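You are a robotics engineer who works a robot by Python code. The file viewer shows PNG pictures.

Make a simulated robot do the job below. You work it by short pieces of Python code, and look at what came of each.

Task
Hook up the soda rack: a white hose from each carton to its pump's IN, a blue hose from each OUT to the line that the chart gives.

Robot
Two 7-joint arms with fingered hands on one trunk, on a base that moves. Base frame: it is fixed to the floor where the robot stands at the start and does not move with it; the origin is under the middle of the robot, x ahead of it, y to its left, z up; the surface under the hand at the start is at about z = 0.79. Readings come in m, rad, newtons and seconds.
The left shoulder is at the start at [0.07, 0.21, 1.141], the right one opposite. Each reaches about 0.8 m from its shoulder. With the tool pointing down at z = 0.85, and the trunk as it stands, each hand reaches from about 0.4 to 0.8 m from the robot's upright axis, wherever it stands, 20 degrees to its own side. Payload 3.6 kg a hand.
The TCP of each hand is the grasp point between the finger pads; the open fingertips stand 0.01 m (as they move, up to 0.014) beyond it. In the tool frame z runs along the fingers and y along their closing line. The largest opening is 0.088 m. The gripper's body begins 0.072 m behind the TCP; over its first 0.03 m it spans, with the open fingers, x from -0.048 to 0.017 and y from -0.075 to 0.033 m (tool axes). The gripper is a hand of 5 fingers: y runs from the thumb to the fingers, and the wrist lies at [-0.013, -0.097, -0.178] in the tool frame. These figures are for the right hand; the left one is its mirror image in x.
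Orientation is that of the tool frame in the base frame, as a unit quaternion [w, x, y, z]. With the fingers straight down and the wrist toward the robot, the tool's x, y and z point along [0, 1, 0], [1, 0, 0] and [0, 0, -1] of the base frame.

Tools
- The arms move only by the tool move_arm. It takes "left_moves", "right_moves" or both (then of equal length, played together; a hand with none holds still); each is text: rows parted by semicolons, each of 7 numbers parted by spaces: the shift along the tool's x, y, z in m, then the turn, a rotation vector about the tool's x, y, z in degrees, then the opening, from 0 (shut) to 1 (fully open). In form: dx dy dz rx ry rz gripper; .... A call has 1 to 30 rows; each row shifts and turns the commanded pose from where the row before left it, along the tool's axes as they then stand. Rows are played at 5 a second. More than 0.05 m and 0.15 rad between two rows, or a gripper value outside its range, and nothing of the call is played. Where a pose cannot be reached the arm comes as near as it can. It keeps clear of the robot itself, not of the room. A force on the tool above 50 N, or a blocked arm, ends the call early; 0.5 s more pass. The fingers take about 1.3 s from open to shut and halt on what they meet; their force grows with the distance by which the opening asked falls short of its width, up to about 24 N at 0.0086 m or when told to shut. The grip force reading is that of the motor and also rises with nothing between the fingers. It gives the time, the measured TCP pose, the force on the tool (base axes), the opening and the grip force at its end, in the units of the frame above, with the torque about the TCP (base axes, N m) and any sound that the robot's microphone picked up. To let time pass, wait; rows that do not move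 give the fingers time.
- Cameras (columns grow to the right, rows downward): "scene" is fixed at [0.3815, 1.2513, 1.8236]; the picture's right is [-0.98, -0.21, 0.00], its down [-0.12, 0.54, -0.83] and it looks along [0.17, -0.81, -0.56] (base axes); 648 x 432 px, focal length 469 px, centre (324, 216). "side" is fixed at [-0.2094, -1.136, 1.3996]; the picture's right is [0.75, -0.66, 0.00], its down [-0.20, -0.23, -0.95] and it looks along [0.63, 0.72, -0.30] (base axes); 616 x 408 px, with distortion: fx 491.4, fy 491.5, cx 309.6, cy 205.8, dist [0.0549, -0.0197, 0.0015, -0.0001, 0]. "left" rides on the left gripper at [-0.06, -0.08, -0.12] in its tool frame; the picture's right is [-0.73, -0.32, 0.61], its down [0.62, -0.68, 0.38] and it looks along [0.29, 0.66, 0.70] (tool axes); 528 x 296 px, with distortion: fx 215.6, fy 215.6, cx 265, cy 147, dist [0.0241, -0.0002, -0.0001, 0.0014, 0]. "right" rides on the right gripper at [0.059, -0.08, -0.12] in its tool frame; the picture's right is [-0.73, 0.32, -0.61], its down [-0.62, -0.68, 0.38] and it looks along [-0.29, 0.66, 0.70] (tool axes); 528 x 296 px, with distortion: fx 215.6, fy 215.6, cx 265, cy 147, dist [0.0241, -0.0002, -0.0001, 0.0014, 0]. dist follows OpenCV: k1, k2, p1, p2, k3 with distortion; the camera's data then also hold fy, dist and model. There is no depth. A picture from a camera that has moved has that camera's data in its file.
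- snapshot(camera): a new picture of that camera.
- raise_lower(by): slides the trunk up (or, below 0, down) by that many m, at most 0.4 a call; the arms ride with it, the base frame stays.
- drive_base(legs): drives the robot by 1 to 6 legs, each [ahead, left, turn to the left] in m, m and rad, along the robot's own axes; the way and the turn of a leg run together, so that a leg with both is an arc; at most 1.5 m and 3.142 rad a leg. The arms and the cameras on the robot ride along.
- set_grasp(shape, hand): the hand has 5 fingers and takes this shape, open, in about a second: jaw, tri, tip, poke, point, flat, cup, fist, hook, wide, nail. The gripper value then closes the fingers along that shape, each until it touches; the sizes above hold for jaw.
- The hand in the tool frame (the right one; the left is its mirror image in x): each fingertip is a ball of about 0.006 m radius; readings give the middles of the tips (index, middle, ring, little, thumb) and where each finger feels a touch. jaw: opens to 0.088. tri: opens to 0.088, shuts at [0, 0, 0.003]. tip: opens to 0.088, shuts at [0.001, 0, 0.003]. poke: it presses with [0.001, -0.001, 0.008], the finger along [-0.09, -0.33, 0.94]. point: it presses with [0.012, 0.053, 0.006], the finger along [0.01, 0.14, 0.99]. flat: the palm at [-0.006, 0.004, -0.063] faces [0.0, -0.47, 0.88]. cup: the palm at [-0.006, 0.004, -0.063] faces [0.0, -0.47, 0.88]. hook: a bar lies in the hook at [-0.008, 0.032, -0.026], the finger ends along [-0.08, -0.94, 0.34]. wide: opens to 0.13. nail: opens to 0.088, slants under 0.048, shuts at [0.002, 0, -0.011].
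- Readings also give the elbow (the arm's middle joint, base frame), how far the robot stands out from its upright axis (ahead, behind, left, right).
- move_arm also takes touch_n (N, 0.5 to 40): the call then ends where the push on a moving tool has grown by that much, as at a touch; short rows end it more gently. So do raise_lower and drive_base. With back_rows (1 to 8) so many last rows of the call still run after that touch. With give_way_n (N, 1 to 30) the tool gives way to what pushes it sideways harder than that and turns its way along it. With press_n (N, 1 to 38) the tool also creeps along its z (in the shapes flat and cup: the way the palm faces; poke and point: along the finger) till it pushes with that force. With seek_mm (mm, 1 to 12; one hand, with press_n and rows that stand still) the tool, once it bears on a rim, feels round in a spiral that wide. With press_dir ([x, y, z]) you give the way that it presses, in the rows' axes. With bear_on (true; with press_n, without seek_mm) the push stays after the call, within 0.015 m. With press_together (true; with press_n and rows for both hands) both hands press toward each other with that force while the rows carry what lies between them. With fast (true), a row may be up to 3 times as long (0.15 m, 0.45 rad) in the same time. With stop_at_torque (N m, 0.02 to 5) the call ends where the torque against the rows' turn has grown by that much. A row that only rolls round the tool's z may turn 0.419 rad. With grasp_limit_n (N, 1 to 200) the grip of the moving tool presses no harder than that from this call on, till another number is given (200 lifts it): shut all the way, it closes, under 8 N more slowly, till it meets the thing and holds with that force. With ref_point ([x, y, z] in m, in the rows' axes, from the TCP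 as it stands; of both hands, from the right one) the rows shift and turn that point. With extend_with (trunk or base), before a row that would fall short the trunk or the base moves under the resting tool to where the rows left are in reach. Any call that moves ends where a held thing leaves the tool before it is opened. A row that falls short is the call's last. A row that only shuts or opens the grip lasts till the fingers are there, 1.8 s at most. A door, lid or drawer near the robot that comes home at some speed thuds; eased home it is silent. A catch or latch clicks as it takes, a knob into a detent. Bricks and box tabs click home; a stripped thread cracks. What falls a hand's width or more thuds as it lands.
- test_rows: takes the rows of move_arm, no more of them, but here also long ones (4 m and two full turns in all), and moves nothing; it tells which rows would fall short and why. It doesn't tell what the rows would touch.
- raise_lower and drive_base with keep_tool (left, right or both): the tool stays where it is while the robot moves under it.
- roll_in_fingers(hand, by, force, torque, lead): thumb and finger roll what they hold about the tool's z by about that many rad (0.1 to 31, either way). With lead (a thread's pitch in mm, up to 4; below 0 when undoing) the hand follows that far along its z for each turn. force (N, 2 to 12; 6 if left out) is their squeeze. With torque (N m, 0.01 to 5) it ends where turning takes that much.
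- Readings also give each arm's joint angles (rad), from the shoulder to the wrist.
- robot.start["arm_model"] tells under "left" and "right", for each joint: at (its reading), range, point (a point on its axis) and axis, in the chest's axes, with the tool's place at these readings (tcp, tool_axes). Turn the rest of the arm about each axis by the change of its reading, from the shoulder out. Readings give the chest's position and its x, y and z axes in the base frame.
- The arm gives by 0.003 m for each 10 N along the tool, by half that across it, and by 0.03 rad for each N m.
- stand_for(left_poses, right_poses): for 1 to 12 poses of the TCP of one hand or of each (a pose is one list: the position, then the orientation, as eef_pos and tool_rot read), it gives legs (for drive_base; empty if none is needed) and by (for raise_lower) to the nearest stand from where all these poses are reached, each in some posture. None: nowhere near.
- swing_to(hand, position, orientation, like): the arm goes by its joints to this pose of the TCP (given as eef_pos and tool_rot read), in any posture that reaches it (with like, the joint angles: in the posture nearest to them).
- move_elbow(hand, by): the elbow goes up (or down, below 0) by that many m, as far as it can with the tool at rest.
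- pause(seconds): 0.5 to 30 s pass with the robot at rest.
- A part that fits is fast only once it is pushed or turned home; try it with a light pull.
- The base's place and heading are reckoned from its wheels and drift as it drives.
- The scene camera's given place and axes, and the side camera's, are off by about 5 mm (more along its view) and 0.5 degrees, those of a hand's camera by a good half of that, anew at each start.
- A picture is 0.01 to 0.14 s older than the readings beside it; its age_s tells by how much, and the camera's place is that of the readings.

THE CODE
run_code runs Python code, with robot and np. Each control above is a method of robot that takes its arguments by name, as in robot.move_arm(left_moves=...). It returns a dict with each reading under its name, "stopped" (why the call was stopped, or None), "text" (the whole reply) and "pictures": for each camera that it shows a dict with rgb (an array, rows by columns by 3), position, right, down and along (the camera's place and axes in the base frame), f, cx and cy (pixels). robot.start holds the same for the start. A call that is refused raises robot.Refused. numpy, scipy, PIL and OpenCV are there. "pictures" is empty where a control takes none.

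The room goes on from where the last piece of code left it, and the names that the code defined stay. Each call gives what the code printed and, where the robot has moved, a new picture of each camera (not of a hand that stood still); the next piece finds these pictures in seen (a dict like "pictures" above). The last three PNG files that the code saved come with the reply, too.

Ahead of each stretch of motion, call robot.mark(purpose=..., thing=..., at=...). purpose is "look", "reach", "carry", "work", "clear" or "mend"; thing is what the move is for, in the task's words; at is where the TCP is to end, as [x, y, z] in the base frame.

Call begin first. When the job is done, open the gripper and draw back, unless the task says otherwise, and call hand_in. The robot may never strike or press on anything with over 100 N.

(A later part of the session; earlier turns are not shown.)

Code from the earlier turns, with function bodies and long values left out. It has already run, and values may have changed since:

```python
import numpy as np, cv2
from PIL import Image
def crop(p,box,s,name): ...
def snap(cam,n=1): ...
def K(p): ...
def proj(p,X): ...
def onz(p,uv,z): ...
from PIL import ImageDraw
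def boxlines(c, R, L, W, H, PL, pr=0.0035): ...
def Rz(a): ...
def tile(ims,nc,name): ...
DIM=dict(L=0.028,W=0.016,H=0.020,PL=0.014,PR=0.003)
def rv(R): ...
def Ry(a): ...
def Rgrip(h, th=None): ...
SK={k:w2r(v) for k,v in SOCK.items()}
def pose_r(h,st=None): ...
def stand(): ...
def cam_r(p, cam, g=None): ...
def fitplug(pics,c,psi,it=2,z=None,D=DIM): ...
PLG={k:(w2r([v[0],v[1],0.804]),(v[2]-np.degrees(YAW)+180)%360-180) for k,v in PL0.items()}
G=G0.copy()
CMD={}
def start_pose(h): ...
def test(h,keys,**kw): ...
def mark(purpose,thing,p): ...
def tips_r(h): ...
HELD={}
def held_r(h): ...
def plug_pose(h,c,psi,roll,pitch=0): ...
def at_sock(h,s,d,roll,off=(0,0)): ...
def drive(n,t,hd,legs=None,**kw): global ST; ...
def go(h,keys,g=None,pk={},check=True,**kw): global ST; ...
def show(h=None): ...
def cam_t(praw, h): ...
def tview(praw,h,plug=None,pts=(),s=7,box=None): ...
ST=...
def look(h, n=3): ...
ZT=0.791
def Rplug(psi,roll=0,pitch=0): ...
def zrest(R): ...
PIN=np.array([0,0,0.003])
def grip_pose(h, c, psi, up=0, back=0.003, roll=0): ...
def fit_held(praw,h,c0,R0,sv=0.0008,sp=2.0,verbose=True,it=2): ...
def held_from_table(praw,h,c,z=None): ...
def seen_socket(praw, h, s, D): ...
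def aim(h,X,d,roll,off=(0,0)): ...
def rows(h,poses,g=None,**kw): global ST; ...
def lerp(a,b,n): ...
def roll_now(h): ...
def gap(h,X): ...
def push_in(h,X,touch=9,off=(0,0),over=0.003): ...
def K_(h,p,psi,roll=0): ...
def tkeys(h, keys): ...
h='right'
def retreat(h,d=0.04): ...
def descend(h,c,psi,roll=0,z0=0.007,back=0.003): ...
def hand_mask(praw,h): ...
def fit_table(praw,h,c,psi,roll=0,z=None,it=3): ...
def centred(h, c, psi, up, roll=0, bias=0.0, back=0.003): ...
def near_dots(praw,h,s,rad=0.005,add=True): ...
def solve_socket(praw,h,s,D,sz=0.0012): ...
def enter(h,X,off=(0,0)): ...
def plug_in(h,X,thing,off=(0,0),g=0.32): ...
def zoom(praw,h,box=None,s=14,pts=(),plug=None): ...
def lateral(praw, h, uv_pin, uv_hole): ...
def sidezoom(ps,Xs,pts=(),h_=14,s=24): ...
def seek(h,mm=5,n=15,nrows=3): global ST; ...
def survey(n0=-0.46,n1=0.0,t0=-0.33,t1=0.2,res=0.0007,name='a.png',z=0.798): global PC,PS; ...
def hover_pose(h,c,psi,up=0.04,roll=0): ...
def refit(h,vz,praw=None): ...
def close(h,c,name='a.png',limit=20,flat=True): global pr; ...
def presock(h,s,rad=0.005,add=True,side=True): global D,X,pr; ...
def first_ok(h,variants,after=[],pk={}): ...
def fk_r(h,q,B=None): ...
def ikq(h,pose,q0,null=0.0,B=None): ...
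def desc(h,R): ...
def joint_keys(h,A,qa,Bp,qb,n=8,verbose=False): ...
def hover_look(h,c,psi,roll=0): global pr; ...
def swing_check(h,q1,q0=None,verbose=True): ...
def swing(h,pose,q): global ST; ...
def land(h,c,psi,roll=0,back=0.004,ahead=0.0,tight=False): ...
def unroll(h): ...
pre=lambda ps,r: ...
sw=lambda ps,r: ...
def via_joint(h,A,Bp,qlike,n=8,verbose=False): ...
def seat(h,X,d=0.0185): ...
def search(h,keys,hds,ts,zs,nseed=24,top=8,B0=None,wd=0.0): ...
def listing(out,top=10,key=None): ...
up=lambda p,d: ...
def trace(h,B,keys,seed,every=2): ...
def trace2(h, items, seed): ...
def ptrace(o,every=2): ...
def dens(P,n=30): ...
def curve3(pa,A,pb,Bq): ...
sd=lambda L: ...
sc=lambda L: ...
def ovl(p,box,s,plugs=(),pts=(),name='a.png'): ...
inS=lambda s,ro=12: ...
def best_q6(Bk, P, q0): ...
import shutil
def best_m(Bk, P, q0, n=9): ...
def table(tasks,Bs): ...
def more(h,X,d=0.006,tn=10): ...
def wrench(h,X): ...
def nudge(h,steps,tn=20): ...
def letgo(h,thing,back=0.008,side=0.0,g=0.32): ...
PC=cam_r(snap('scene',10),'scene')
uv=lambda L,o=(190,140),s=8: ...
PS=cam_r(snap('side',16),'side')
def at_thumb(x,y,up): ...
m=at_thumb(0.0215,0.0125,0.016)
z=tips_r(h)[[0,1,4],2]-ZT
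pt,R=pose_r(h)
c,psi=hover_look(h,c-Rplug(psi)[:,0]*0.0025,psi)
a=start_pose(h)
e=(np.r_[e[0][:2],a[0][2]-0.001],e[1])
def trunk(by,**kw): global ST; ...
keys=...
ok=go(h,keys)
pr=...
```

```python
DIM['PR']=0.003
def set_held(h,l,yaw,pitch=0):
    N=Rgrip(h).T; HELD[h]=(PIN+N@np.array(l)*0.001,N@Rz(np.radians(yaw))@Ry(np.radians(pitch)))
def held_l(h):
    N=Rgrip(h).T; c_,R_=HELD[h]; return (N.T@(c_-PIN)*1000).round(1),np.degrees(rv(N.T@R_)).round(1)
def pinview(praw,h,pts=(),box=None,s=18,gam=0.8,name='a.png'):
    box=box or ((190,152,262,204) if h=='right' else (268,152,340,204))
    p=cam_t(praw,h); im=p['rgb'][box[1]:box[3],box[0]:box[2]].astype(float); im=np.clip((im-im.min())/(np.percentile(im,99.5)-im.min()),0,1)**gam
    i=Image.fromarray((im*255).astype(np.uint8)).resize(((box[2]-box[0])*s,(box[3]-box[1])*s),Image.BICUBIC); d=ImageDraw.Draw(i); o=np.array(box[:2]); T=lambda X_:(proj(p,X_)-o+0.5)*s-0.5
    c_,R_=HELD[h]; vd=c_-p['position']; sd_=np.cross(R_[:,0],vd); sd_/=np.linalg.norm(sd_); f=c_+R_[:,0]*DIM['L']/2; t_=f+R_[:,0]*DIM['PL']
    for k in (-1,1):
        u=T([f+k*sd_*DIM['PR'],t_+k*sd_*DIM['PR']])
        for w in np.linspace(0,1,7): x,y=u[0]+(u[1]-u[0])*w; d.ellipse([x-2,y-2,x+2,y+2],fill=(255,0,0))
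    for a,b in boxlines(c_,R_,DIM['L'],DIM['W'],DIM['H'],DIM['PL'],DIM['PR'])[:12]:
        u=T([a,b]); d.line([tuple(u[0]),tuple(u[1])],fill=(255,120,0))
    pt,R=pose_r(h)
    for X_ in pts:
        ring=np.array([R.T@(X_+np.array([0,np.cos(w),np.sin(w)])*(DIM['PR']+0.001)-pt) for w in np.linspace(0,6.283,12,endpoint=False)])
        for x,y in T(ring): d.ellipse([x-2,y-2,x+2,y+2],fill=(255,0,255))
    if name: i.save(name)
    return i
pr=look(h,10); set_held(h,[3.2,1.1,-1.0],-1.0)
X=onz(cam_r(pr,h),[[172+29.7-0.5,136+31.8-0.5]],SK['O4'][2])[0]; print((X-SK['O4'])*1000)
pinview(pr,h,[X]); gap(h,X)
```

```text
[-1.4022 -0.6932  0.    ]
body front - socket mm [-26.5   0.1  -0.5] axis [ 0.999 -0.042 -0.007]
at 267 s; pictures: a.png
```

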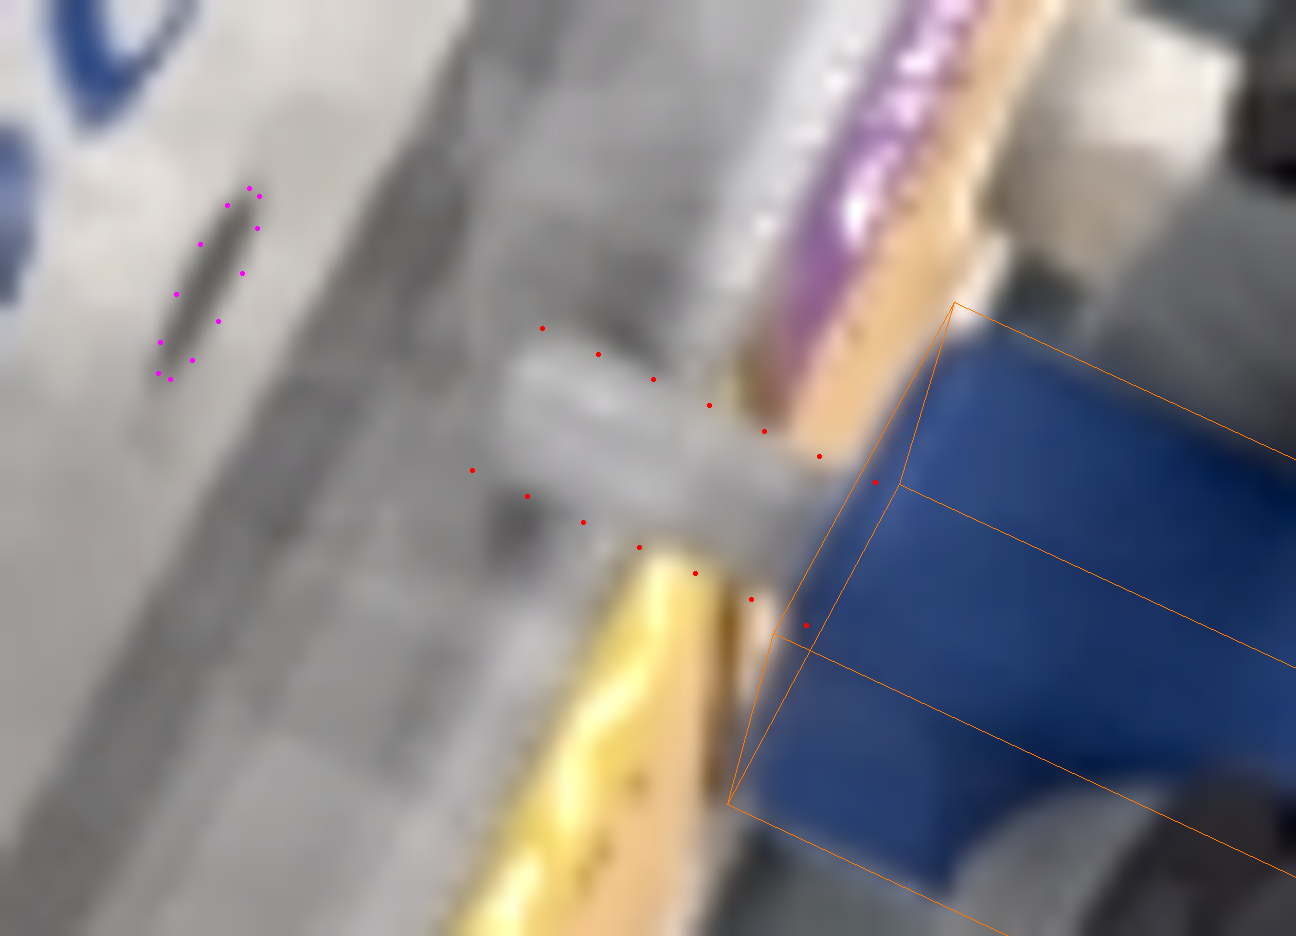

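```python
def seat(h,X,d=0.018,lean=0.0035):
    a=start_pose(h); s=1 if h=='right' else -1
    ps=[(a[0]+[d*u,s*lean*max(0,(u-0.25)/0.75),0],a[1]) for u in np.linspace(0,1,8)[1:]]
    rows(h,ps,touch_n=22,grasp_limit_n=200); gap(h,X); wrench(h,X); return 'snap' in ST['text'] or 'click' in ST['text']
def plug_in(h,X,thing,off=(0,0)):
    mark('work',thing,aim(h,X,0,roll_now(h))[0])
    ok=enter(h,X,off); wrench(h,X)
    if not ok: print('NOT ENTERED'); return False
    if not seat(h,X): print('NO SNAP'); return False
    F=np.array(ST[h+'_contact_force'])@Rz(G[2])
    letgo(h,thing,back=max(0.004,-F[0]*0.0005),side=-F[1]*0.0008); return True
print(plug_in(h,X,'blue hose plug in GRAPE pump OUT'))
```

```text
right p [-0.016  -0.1377  0.9869] F [-2.8 -1.3 -0.8] w 0.009 gf 20.0 q [-0.22  2.18 -1.31  1.65 -1.49  0.35 -0.23] t 269.2
   tips [[7.2, 10.5, 4.6], [-1.1, -13.2, 2.8]] touch [[6.9, 8.2, 2.4], [-8.1, 8.5, 4.2], [-1.3, -8.7, 3.3]]
body front - socket mm [-9.8  2.2  0.2] axis [ 1.     0.001 -0.   ]
   F [-2.8 -1.3 -0.8] M about pin [ 0.027 -0.014  0.033] False
right p [-0.0046 -0.1387  0.9888] F [-16.9  -5.2  -1.6] w 0.0082 gf 23.5 q [-0.18  2.14 -1.29  1.57 -1.4   0.42 -0.36] t 271.0
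   tips [[9.5, 11.5, 3.0], [-2.0, -12.3, 2.5]] touch [[10.0, 8.6, 4.0], [-9.3, 8.1, 2.6], [-2.8, -8.7, 0.9]]
  EXTRA: ['heard: snap']
body front - socket mm [1.6 1.1 2. ] axis [ 1.    -0.005 -0.006]
   F [-16.9  -5.2  -1.6] M about pin [ 0.019  0.013 -0.096] True
right p [-0.0054 -0.1393  0.9884] F [ 0.1 -0.5  0.1] w 0.028 gf 0.0 q [-0.2   2.16 -1.31  1.6  -1.44  0.38 -0.31] t 272.8
True
at 273 s; pictures: scene, right, side
```

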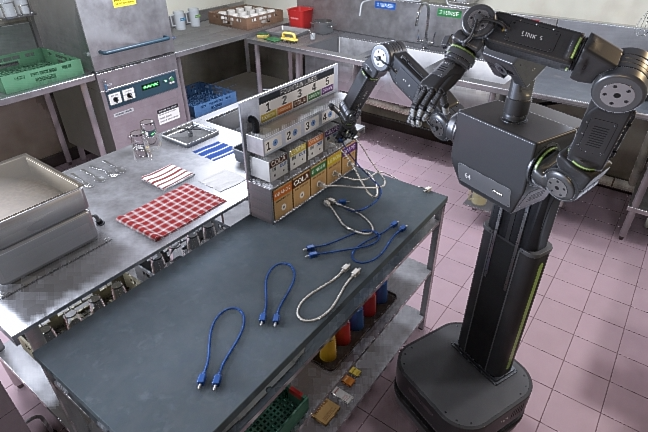

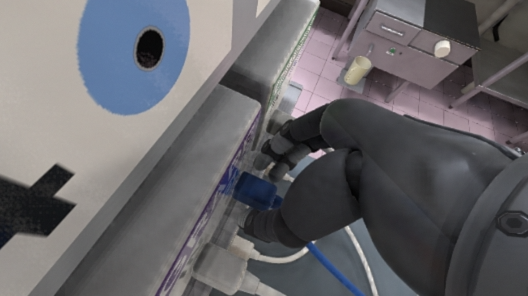

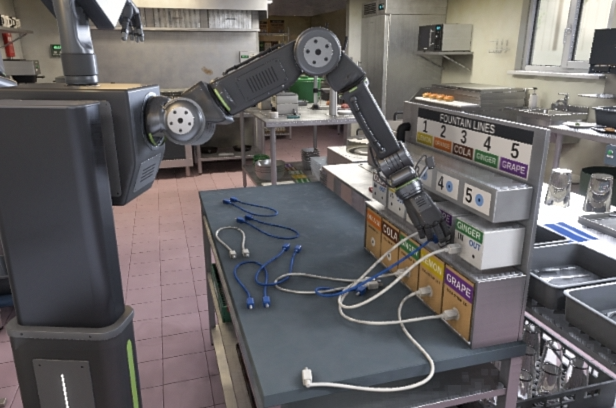

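```python
survey(-0.46,0.0,-0.2,0.42,0.00065)
crop(snap('side',8),(260,245,420,330),10,'b.png'); crop(snap('scene',8),(305,170,405,250),14,'c.png')
```

```text
at 273 s; pictures: a.png, b.png, c.png
```

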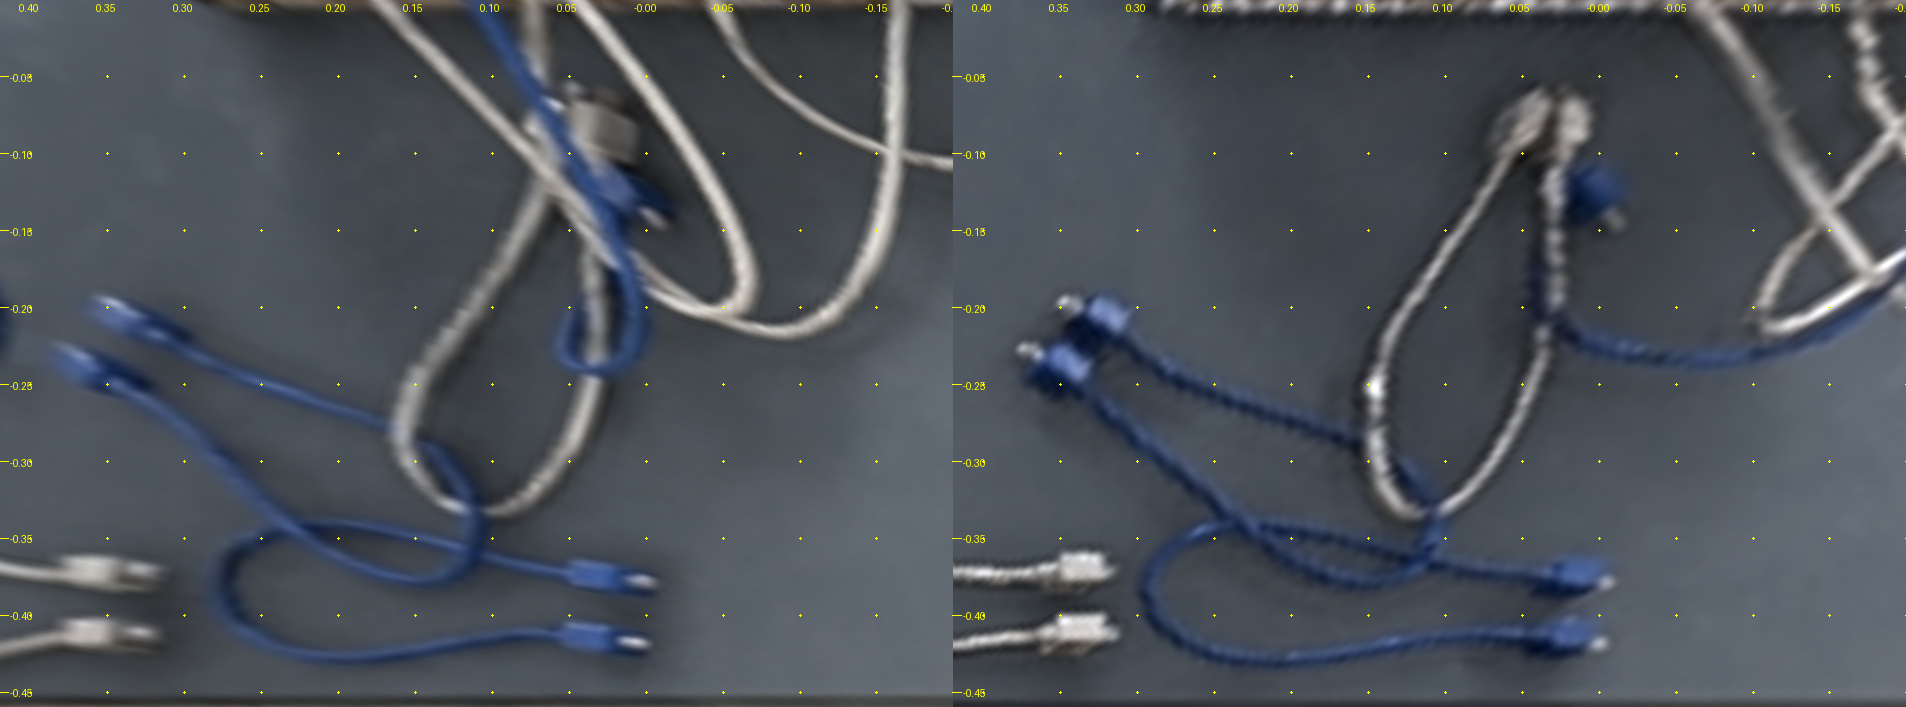

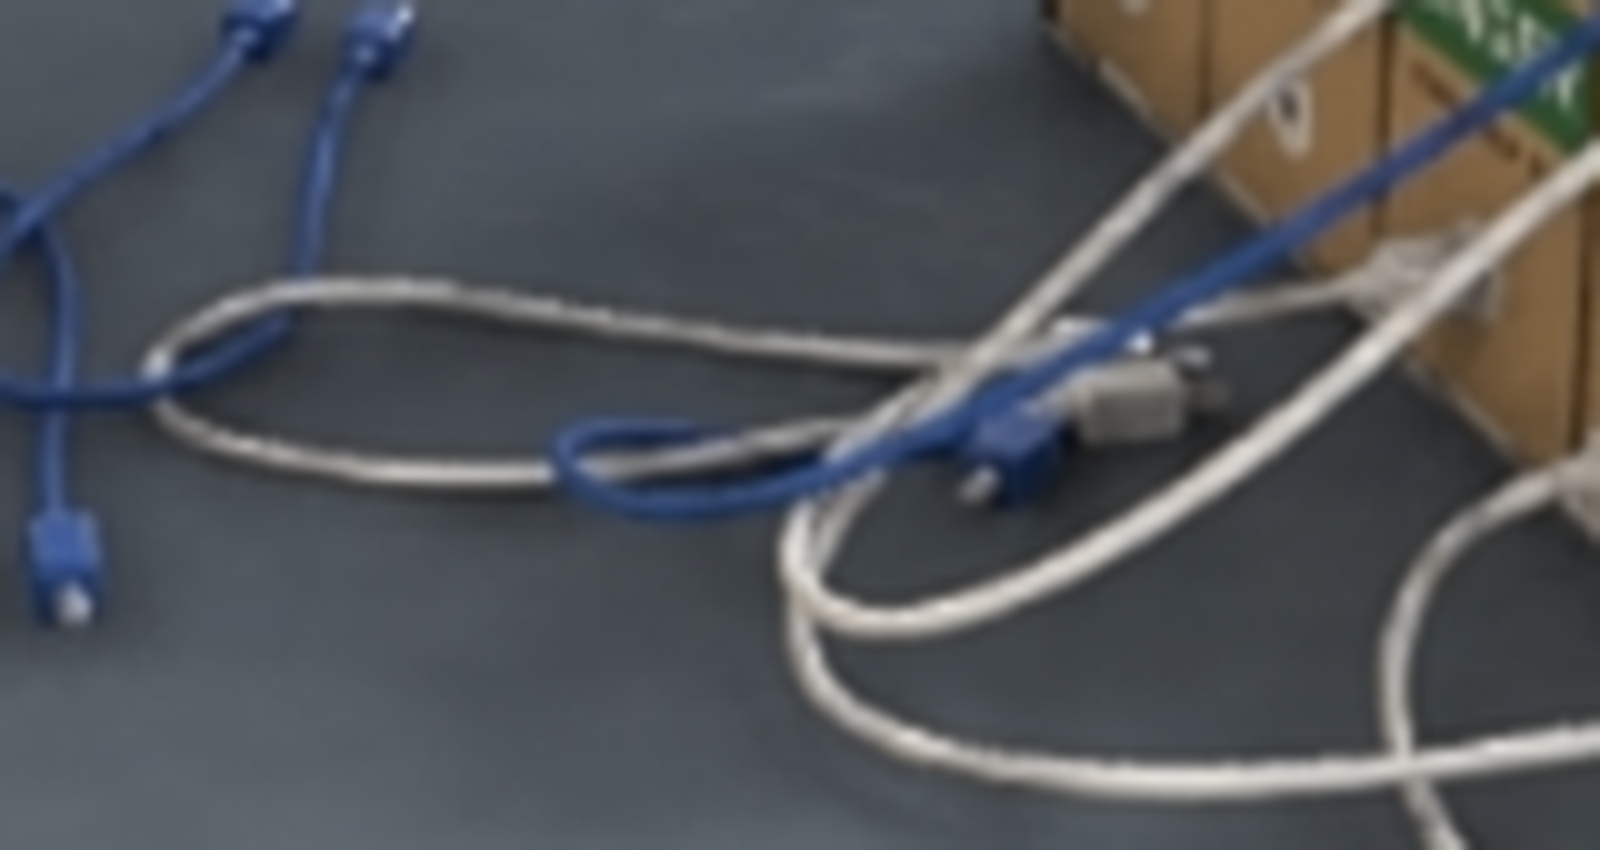

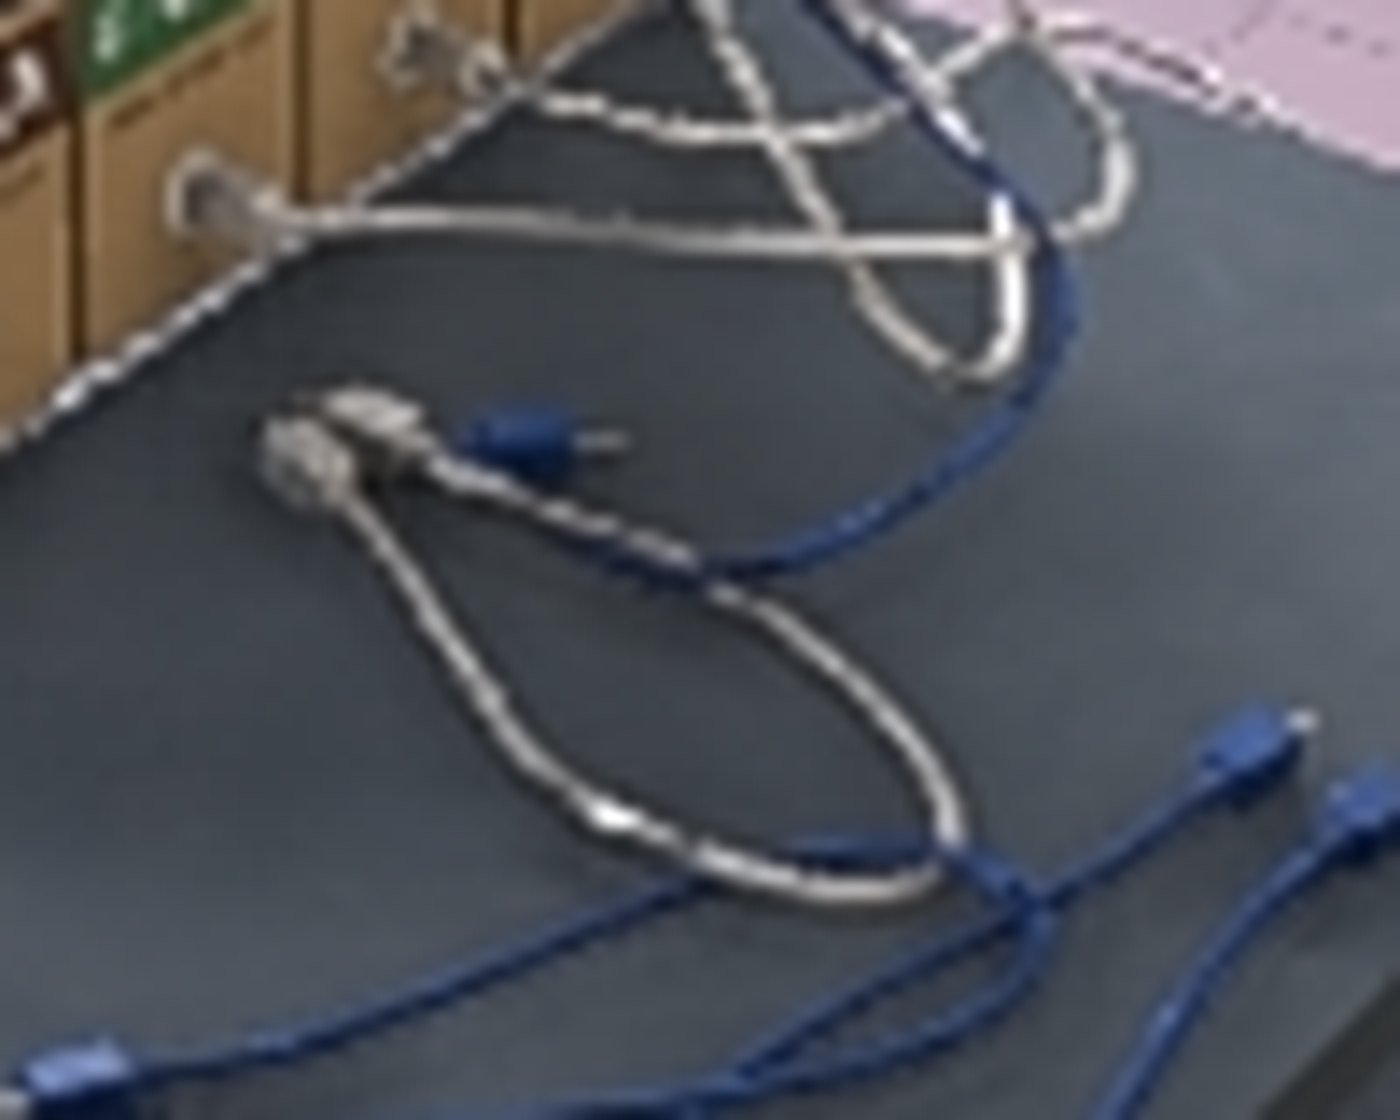

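```python
c,psi,e=fitplug([PS,PC],PLG['B3a'][0],PLG['B3a'][1]); psi%=360; print(c,psi,e)
hp=hover_pose(h,c,psi,0.04)
mark('reach','plug of the blue hose for GINGER pump OUT',hp[0])
keys=[retreat(h,0.04),K_(h,[-0.15,-0.11,1.04],325,12),K_(h,[-0.30,-0.02,0.97],275,10),hover_pose(h,c,psi,0.08),hp]
ok=go(h,keys,g=0.29)
if ok: c,psi=hover_look(h,c,psi)
```

```text
[-0.3755  0.0223  0.7982] 264.1220141713452 8.72971719988737
go 17 rows; off mm [-2.7 -1.5  0.2] deg [-0.11  0.1  -0.02]
right p [-0.361   0.0233  0.8412] F [-0.  -0.1  0. ] w 0.0254 gf 0.0 q [-0.79  1.62 -0.22  1.95 -1.14  1.03  1.43] t 276.8
table fit shift mm [-0.8  0.8 -0.2] psi 260.1 e 14.3
[-0.3763  0.0231  0.798 ] 260.1 [ 19.4  18.8 -20.1]
at 277 s; pictures: scene, right, side, a.png
```

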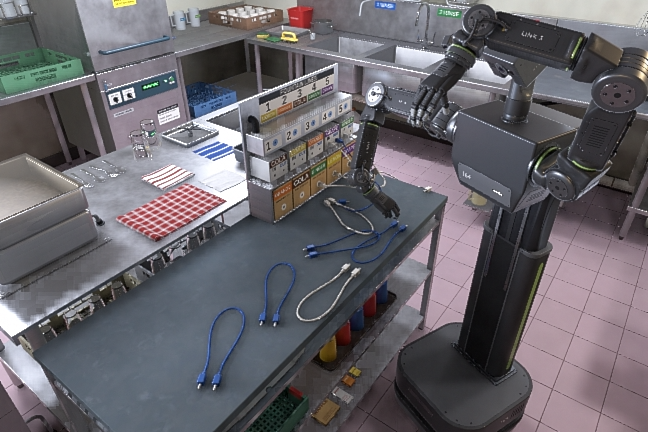

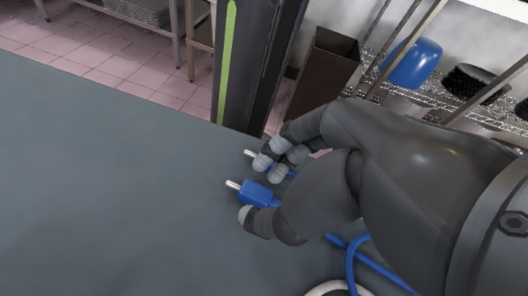

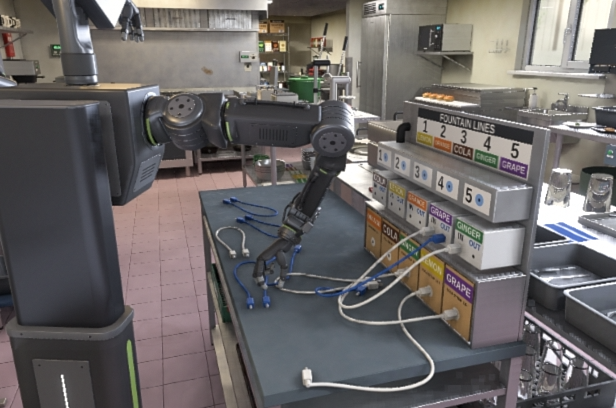

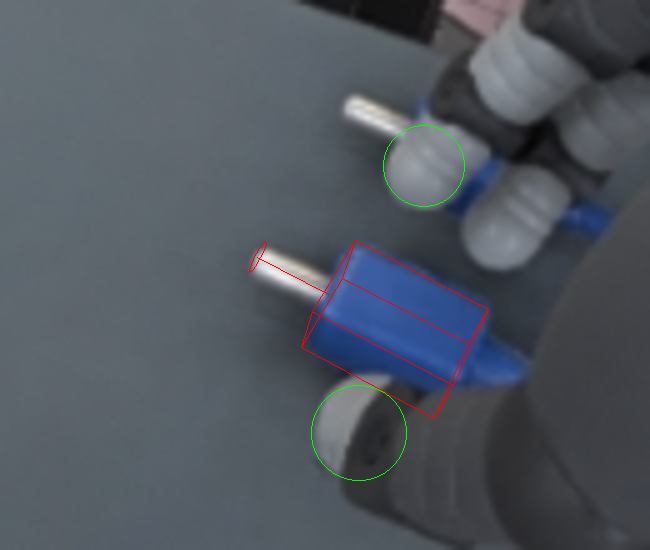

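```python
psi=261.5
def pick(h,c,psi,back=0.003,tight=False,psi_hand=None):
    ok=land(h,c,psi if psi_hand is None else psi_hand,0,back=back,tight=tight)
    c,psi=hover_look(h,c,psi); pt,R=pose_r(h); l=Rgrip(h)@(R.T@(c-pt)-PIN); print('plug in grip axes',l.round(4)); shutil.copy('a.png','b.png')
    if ok and 0.001<l[0]<0.005: r=close(h,c); unroll(h); return r
    print('NOT CLOSED'); return False
print(pick(h,c,psi,tight=True))
```

```text
right p [-0.3679  0.0267  0.804 ] F [ 0.2 -1.   0.2] w 0.0257 gf 0.0 q [-0.58  1.34 -0.31  1.85 -1.35  1.19  1.52] t 280.0
  EXTRA: ["stopped in row 13 (right hand): the force on the tool changed by as much as was asked; the commanded pose now lies on the row's line, as far along as the tool got"]
   tips z [0.0137 0.0078 0.0095]
table fit shift mm [ 0.3 -0.6  0. ] psi 253.7 e 25.9
[-0.3761  0.0225  0.798 ] 253.7 [ 19.4  19.4 -20.1]
plug in grip axes [ 0.0041 -0.0078 -0.0031]
right p [-0.3681  0.0267  0.804 ] F [ 0.3 -0.4  0.3] w 0.0109 gf 20.3 q [-0.58  1.34 -0.31  1.85 -1.35  1.2   1.52] t 281.7
   tips [[7.0, 10.7, 3.4], [0.1, -12.0, 1.4]] touch [[6.5, 8.5, 2.3], [-8.0, 8.2, 2.7], [0.1, -9.2, 1.7]]
from table [ 4.2  0.2 -1.5]
held: centre [ 3.9  0.9 -1.2] tip [31.4  1.8 -1.3] roll/pitch/yaw [-6.3  0.1  1.9] change [-0.3  0.7 -0.  -6.3  0.1  1.9] e 19.3
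True
at 282 s; pictures: scene, right, side, b.png, a.png
```

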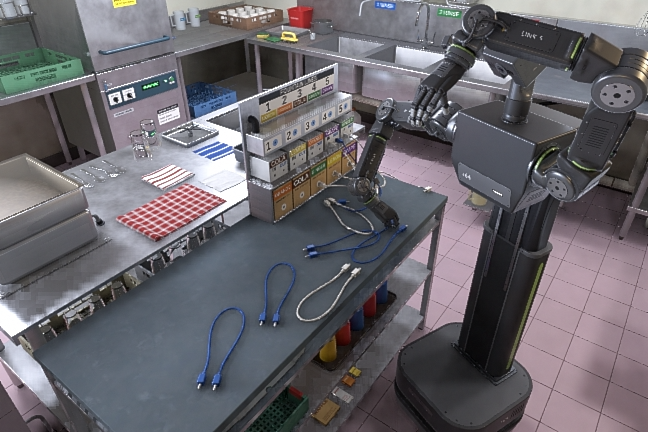

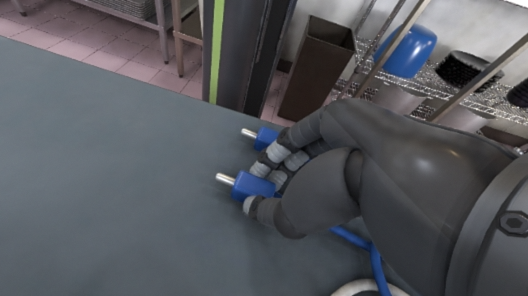

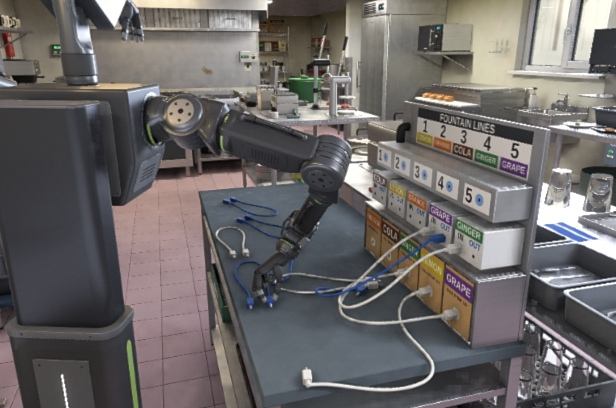

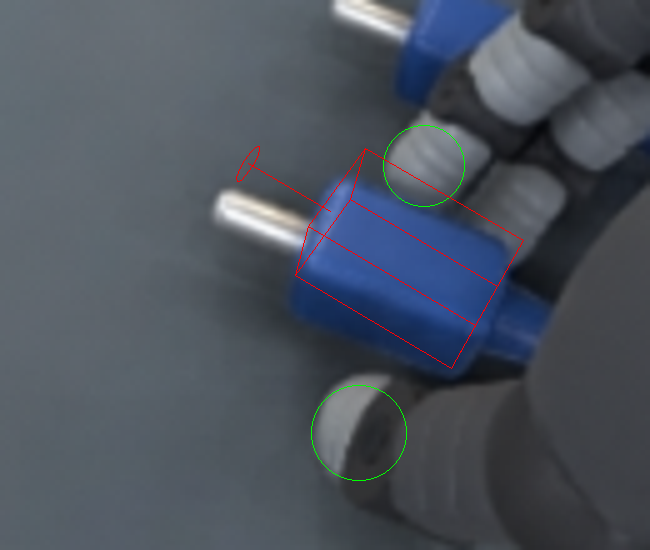

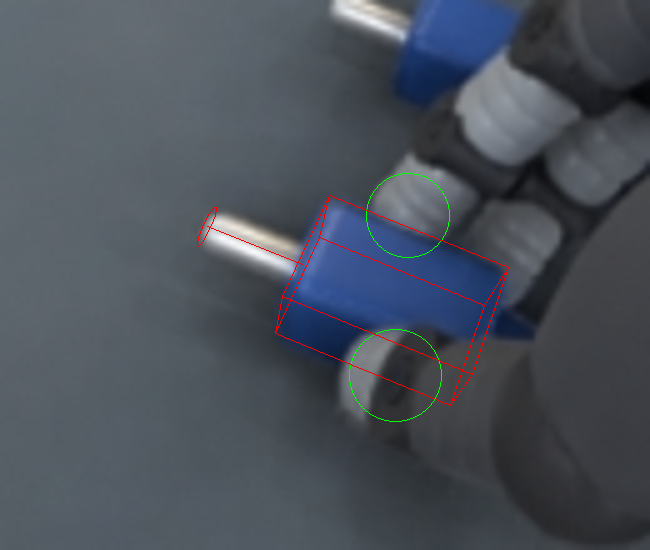

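```python
cc,Rp=held_r(h)
mark('carry','blue hose plug to GINGER pump OUT',at_sock(h,'O5',0.028,12)[0])
keys=[plug_pose(h,cc+[0,-0.02,0.02],262,0),plug_pose(h,[-0.365,-0.12,0.85],268,5),plug_pose(h,[-0.33,-0.22,0.95],285,10),plug_pose(h,[-0.21,-0.255,1.02],325,10),plug_pose(h,[-0.10,-0.25,1.0],360,10),at_sock(h,'O5',0.028,10)]
ptrace(trace2(h,[(stand(),cc,262,0),(stand(),[-0.365,-0.12,0.85],268,5),(stand(),[-0.33,-0.22,0.95],285,10),(stand(),[-0.21,-0.255,1.02],325,10),(stand(),[-0.1,-0.25,1.0],360,10),(stand(),SK['O5']-[0.013,0,0],360,10)],ST['right_joint angles']),2)
print(test(h,keys))
```

```text
0.32 B [-0.75  0.04] p [-0.37 -0.05  0.82] 265 [-0.83  1.78 -0.52  1.98 -1.01  0.7   1.21]
   0.44 B [-0.75  0.04] p [-0.36 -0.12  0.85] 268 [-0.65  1.9  -0.94  2.07 -0.94  0.49  0.99]
   0.31 B [-0.75  0.04] p [-0.34 -0.19  0.92] 279 [-0.51  2.11 -1.31  2.2  -0.96  0.33  0.7 ]
   0.3 B [-0.75  0.04] p [-0.3  -0.23  0.97] 295 [-0.43  2.25 -1.52  2.22 -1.09  0.25  0.46]
   0.23 B [-0.75  0.04] p [-0.24 -0.25  1.  ] 315 [-0.43  2.33 -1.59  2.16 -1.28  0.16  0.29]
   0.25 B [-0.75  0.04] p [-0.17 -0.25  1.01] 337 [-0.71  2.31 -1.55  2.03 -1.22 -0.16  0.01]
   0.36 B [-0.75  0.04] p [-0.1  -0.25  1.  ] 360 [-0.79  2.2  -1.52  1.82 -1.11 -0.36 -0.37]
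   0.4 B [-0.75  0.04] p [-0.03 -0.25  0.99] 360 [-0.75  2.11 -1.45  1.53 -1.75 -0.23  0.28]
   0.24 B [-0.75  0.04] p [-0.   -0.25  0.98] 360 [-0.91  2.06 -1.36  1.35 -2.03 -0.3   0.64]
every row is in reach
at 282 s; pictures: scene, side
```

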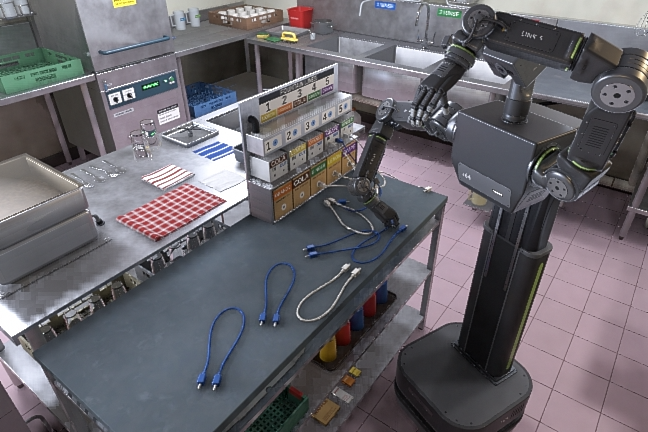

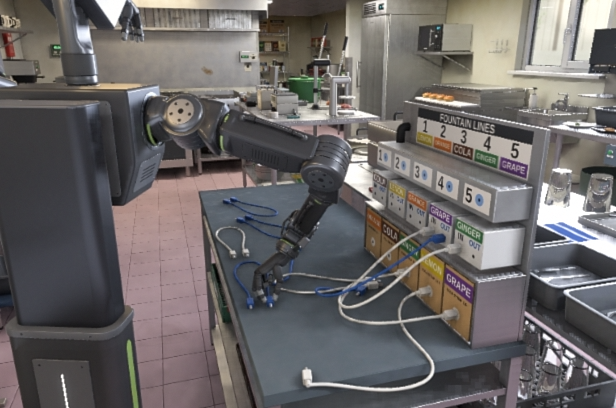

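```python
B=stand()
for ro in (0,-6):
    print(ro); ptrace(trace2(h,[(B,cc,262,0),(B,[-0.365,-0.12,0.85],268,0),(B,[-0.32,-0.20,0.95],285,ro),(B,[-0.20,-0.24,1.02],325,ro),(B,[-0.1,-0.25,1.0],360,ro),(B,SK['O5']-[0.013,0,0],360,ro)],ST['right_joint angles']),2)
```

```text
0
   0.32 B [-0.75  0.04] p [-0.37 -0.05  0.82] 265 [-0.83  1.76 -0.5   1.94 -0.96  0.75  1.14]
   0.51 B [-0.75  0.04] p [-0.36 -0.12  0.85] 268 [-0.65  1.87 -0.93  2.01 -0.82  0.6   0.85]
   0.41 B [-0.75  0.04] p [-0.34 -0.17  0.92] 279 [-0.5   2.09 -1.23  2.1  -0.8   0.57  0.54]
   0.33 B [-0.75  0.04] p [-0.29 -0.21  0.97] 295 [-0.44  2.24 -1.37  2.12 -0.93  0.55  0.34]
   0.24 B [-0.75  0.04] p [-0.23 -0.23  1.  ] 315 [-0.44  2.33 -1.43  2.1  -1.17  0.46  0.21]
   0.23 B [-0.75  0.04] p [-0.17 -0.24  1.01] 337 [-0.56  2.33 -1.46  2.02 -1.61  0.24  0.34]
   0.35 B [-0.75  0.04] p [-0.1  -0.25  1.  ] 360 [-0.23  2.22 -1.61  1.87 -2.37  0.33  0.58]
   0.41 B [-0.75  0.04] p [-0.03 -0.25  0.99] 360 [-0.74  2.14 -1.36  1.57 -1.9   0.04  0.36]
   -0.03 B [-0.75  0.04] p [-0.   -0.25  0.98] 360 [-1.15  2.13 -1.23  1.4  -2.03 -0.19  0.72]
-6
   0.32 B [-0.75  0.04] p [-0.37 -0.05  0.82] 265 [-0.83  1.76 -0.5   1.94 -0.96  0.75  1.14]
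   0.51 B [-0.75  0.04] p [-0.36 -0.12  0.85] 268 [-0.65  1.87 -0.93  2.01 -0.82  0.6   0.85]
   0.46 B [-0.75  0.04] p [-0.34 -0.17  0.92] 279 [-0.49  2.06 -1.21  2.05 -0.77  0.67  0.5 ]
   0.36 B [-0.75  0.04] p [-0.29 -0.21  0.97] 295 [-0.45  2.2  -1.32  2.06 -0.91  0.69  0.3 ]
   0.26 B [-0.75  0.04] p [-0.23 -0.23  1.  ] 315 [-0.46  2.3  -1.37  2.06 -1.16  0.6   0.2 ]
   0.25 B [-0.75  0.04] p [-0.17 -0.24  1.01] 337 [-0.53  2.32 -1.4   2.01 -1.58  0.41  0.29]
   0.36 B [-0.75  0.04] p [-0.1  -0.25  1.  ] 360 [-0.37  2.21 -1.51  1.89 -2.33  0.42  0.59]
   0.44 B [-0.75  0.04] p [-0.03 -0.25  0.99] 360 [-0.67  2.13 -1.33  1.59 -1.82  0.24  0.21]
   0.47 B [-0.75  0.04] p [-0.   -0.25  0.98] 360 [-0.69  2.06 -1.27  1.42 -1.42  0.27 -0.21]
at 282 s; pictures: none, as the robot has not moved
```

```python
go(h,[plug_pose(h,cc+[0,-0.012,0.03],263,0)],check=False)
drive(-0.753,-0.10,stand()[2]); show(h)
keys=[plug_pose(h,[-0.33,-0.2,0.94],282,10),plug_pose(h,[-0.21,-0.25,1.02],325,10),plug_pose(h,[-0.10,-0.25,1.0],360,10),at_sock(h,'O5',0.032,10)]
ok=go(h,keys)
if ok: pr=look(h,8); D=near_dots(pr,h,'O5',0.007,False); X=solve_socket(pr,h,'O5',D); gap(h,X); pinview(pr,h,[X])
```

```text
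go 1 rows; off mm [-1.6  2.1 -0. ] deg [0.38 0.06 0.35]
right p [-0.3693  0.0169  0.8337] F [-0.5 -0.5 -0.1] w 0.0109 gf 20.1 q [-0.8   1.64 -0.27  1.96 -1.09  0.93  1.41] t 282.5
   tips [[7.0, 10.7, 3.4], [0.1, -12.0, 1.4]] touch [[7.5, 8.1, 3.4], [-8.3, 8.2, 3.5], [0.3, -9.1, 2.3]]
drove [[-0.127, -0.053, 0.0]] stand [-0.752 -0.104  1.185  1.252] None
right p [-0.3678 -0.1264  0.8342] F [-0.4 -0.8 -1. ] w 0.0108 gf 19.4 q [-0.8   1.64 -0.27  1.96 -1.09  0.94  1.41] t 284.6
   tips [[7.0, 10.7, 3.4], [0.1, -12.0, 1.4]] touch [[6.6, 8.0, 2.5], [-7.6, 8.3, 3.1], [0.3, -9.2, 2.1]]
go 16 rows; off mm [ 1.9 -1.1 -0.2] deg [ 0.06 -0.21 -0.13]
right p [-0.0356 -0.2518  0.9868] F [-0.3 -0.6 -0.4] w 0.0101 gf 20.4 q [-0.22  2.22 -1.21  1.76 -1.63  0.5  -0.02] t 288.6
   tips [[4.6, 11.0, 4.1], [1.3, -13.1, 1.8]] touch [[5.2, 8.3, 3.7], [-8.4, 7.1, 3.1], [0.8, -9.5, 2.9]]
{}
no holes seen
body front - socket mm [-31.1   0.1  -0.2] axis [ 1.    -0.002  0.002]
at 289 s; pictures: scene, right, left, side, a.png
```

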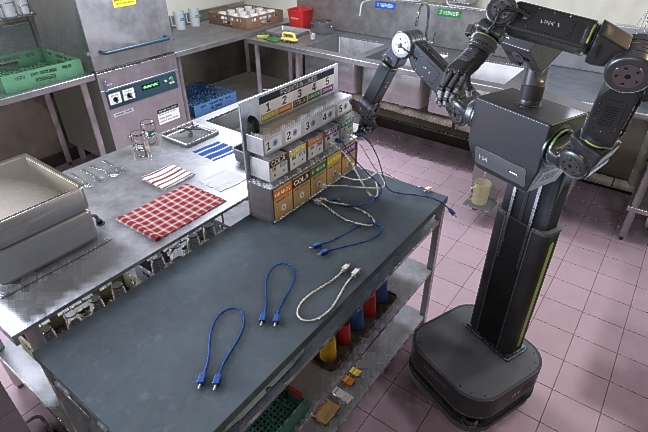

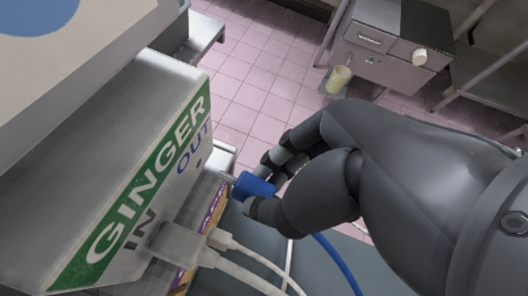

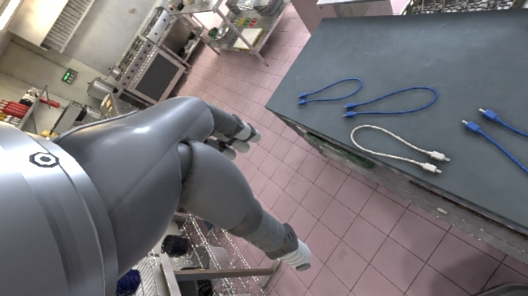

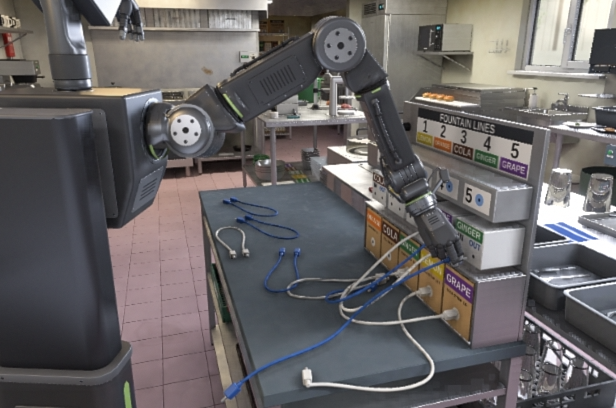

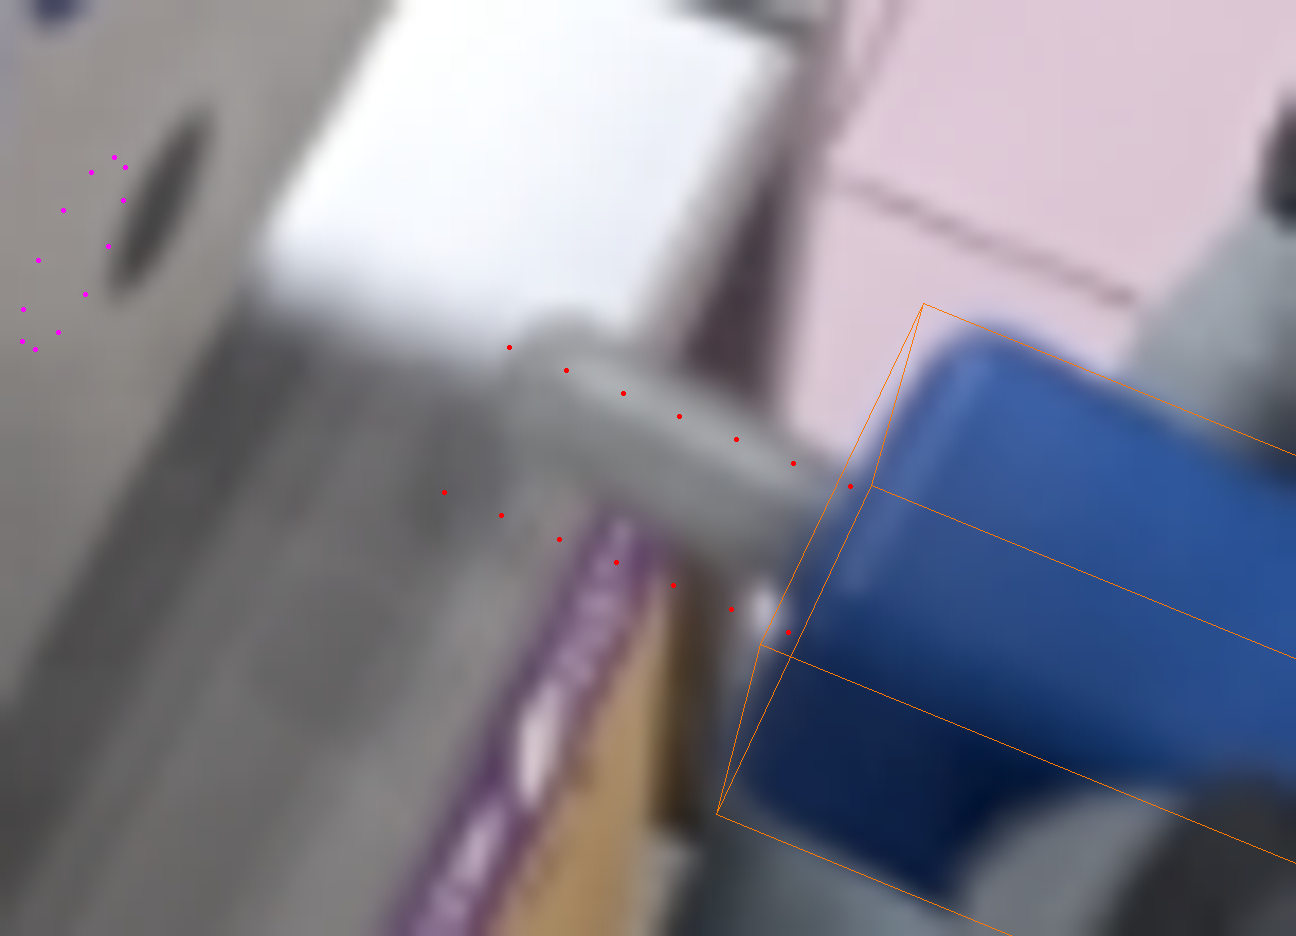

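```python
def hole_at(h,x,y,s,praw=None,dz=0.0):
    bx=(190,152) if h=='right' else (268,152)
    X=onz(cam_r(praw or pr,h),[[bx[0]+(x+0.5)/18-0.5,bx[1]+(y+0.5)/18-0.5]],SK[s][2]+dz)[0]; print('socket - model',((X-SK[s])*1000).round(1)); return X
X=hole_at(h,160,205,'O5'); set_held(h,[3.4,0.9,-1.1],-2.2); gap(h,X)
i1=pinview(pr,h,[X],name=None); c_,Rp=held_r(h); off=SK['O5']-X; tip=c_+off+Rp[:,0]*0.0275
tile([i1,sidezoom(snap('side',10),tip,[SK['O5'],tip,c_+off+Rp[:,0]*0.0133],15,22)],2,'a.png')
```

```text
socket - model [-1.9 -3.1  0. ]
body front - socket mm [-29.7   2.3  -0.2] axis [ 0.997 -0.073 -0.008]
at 289 s; pictures: none, as the robot has not moved
```

```python
tile([i1,sidezoom(snap('side',10),tip,[SK['O5'],tip,c_+off+Rp[:,0]*0.0133],15,22)],2,'c.png')
import os; print(os.getcwd(), os.listdir('.'))
```

```text
/workdir/runs/start0 ['now.json', '.link', '.new', 'a.png', '.mark', 'c.png', '.shown', 'printed.txt', 'left.png', 'pics', 'b.png', 'right.png']
at 289 s; pictures: none, as the robot has not moved
```

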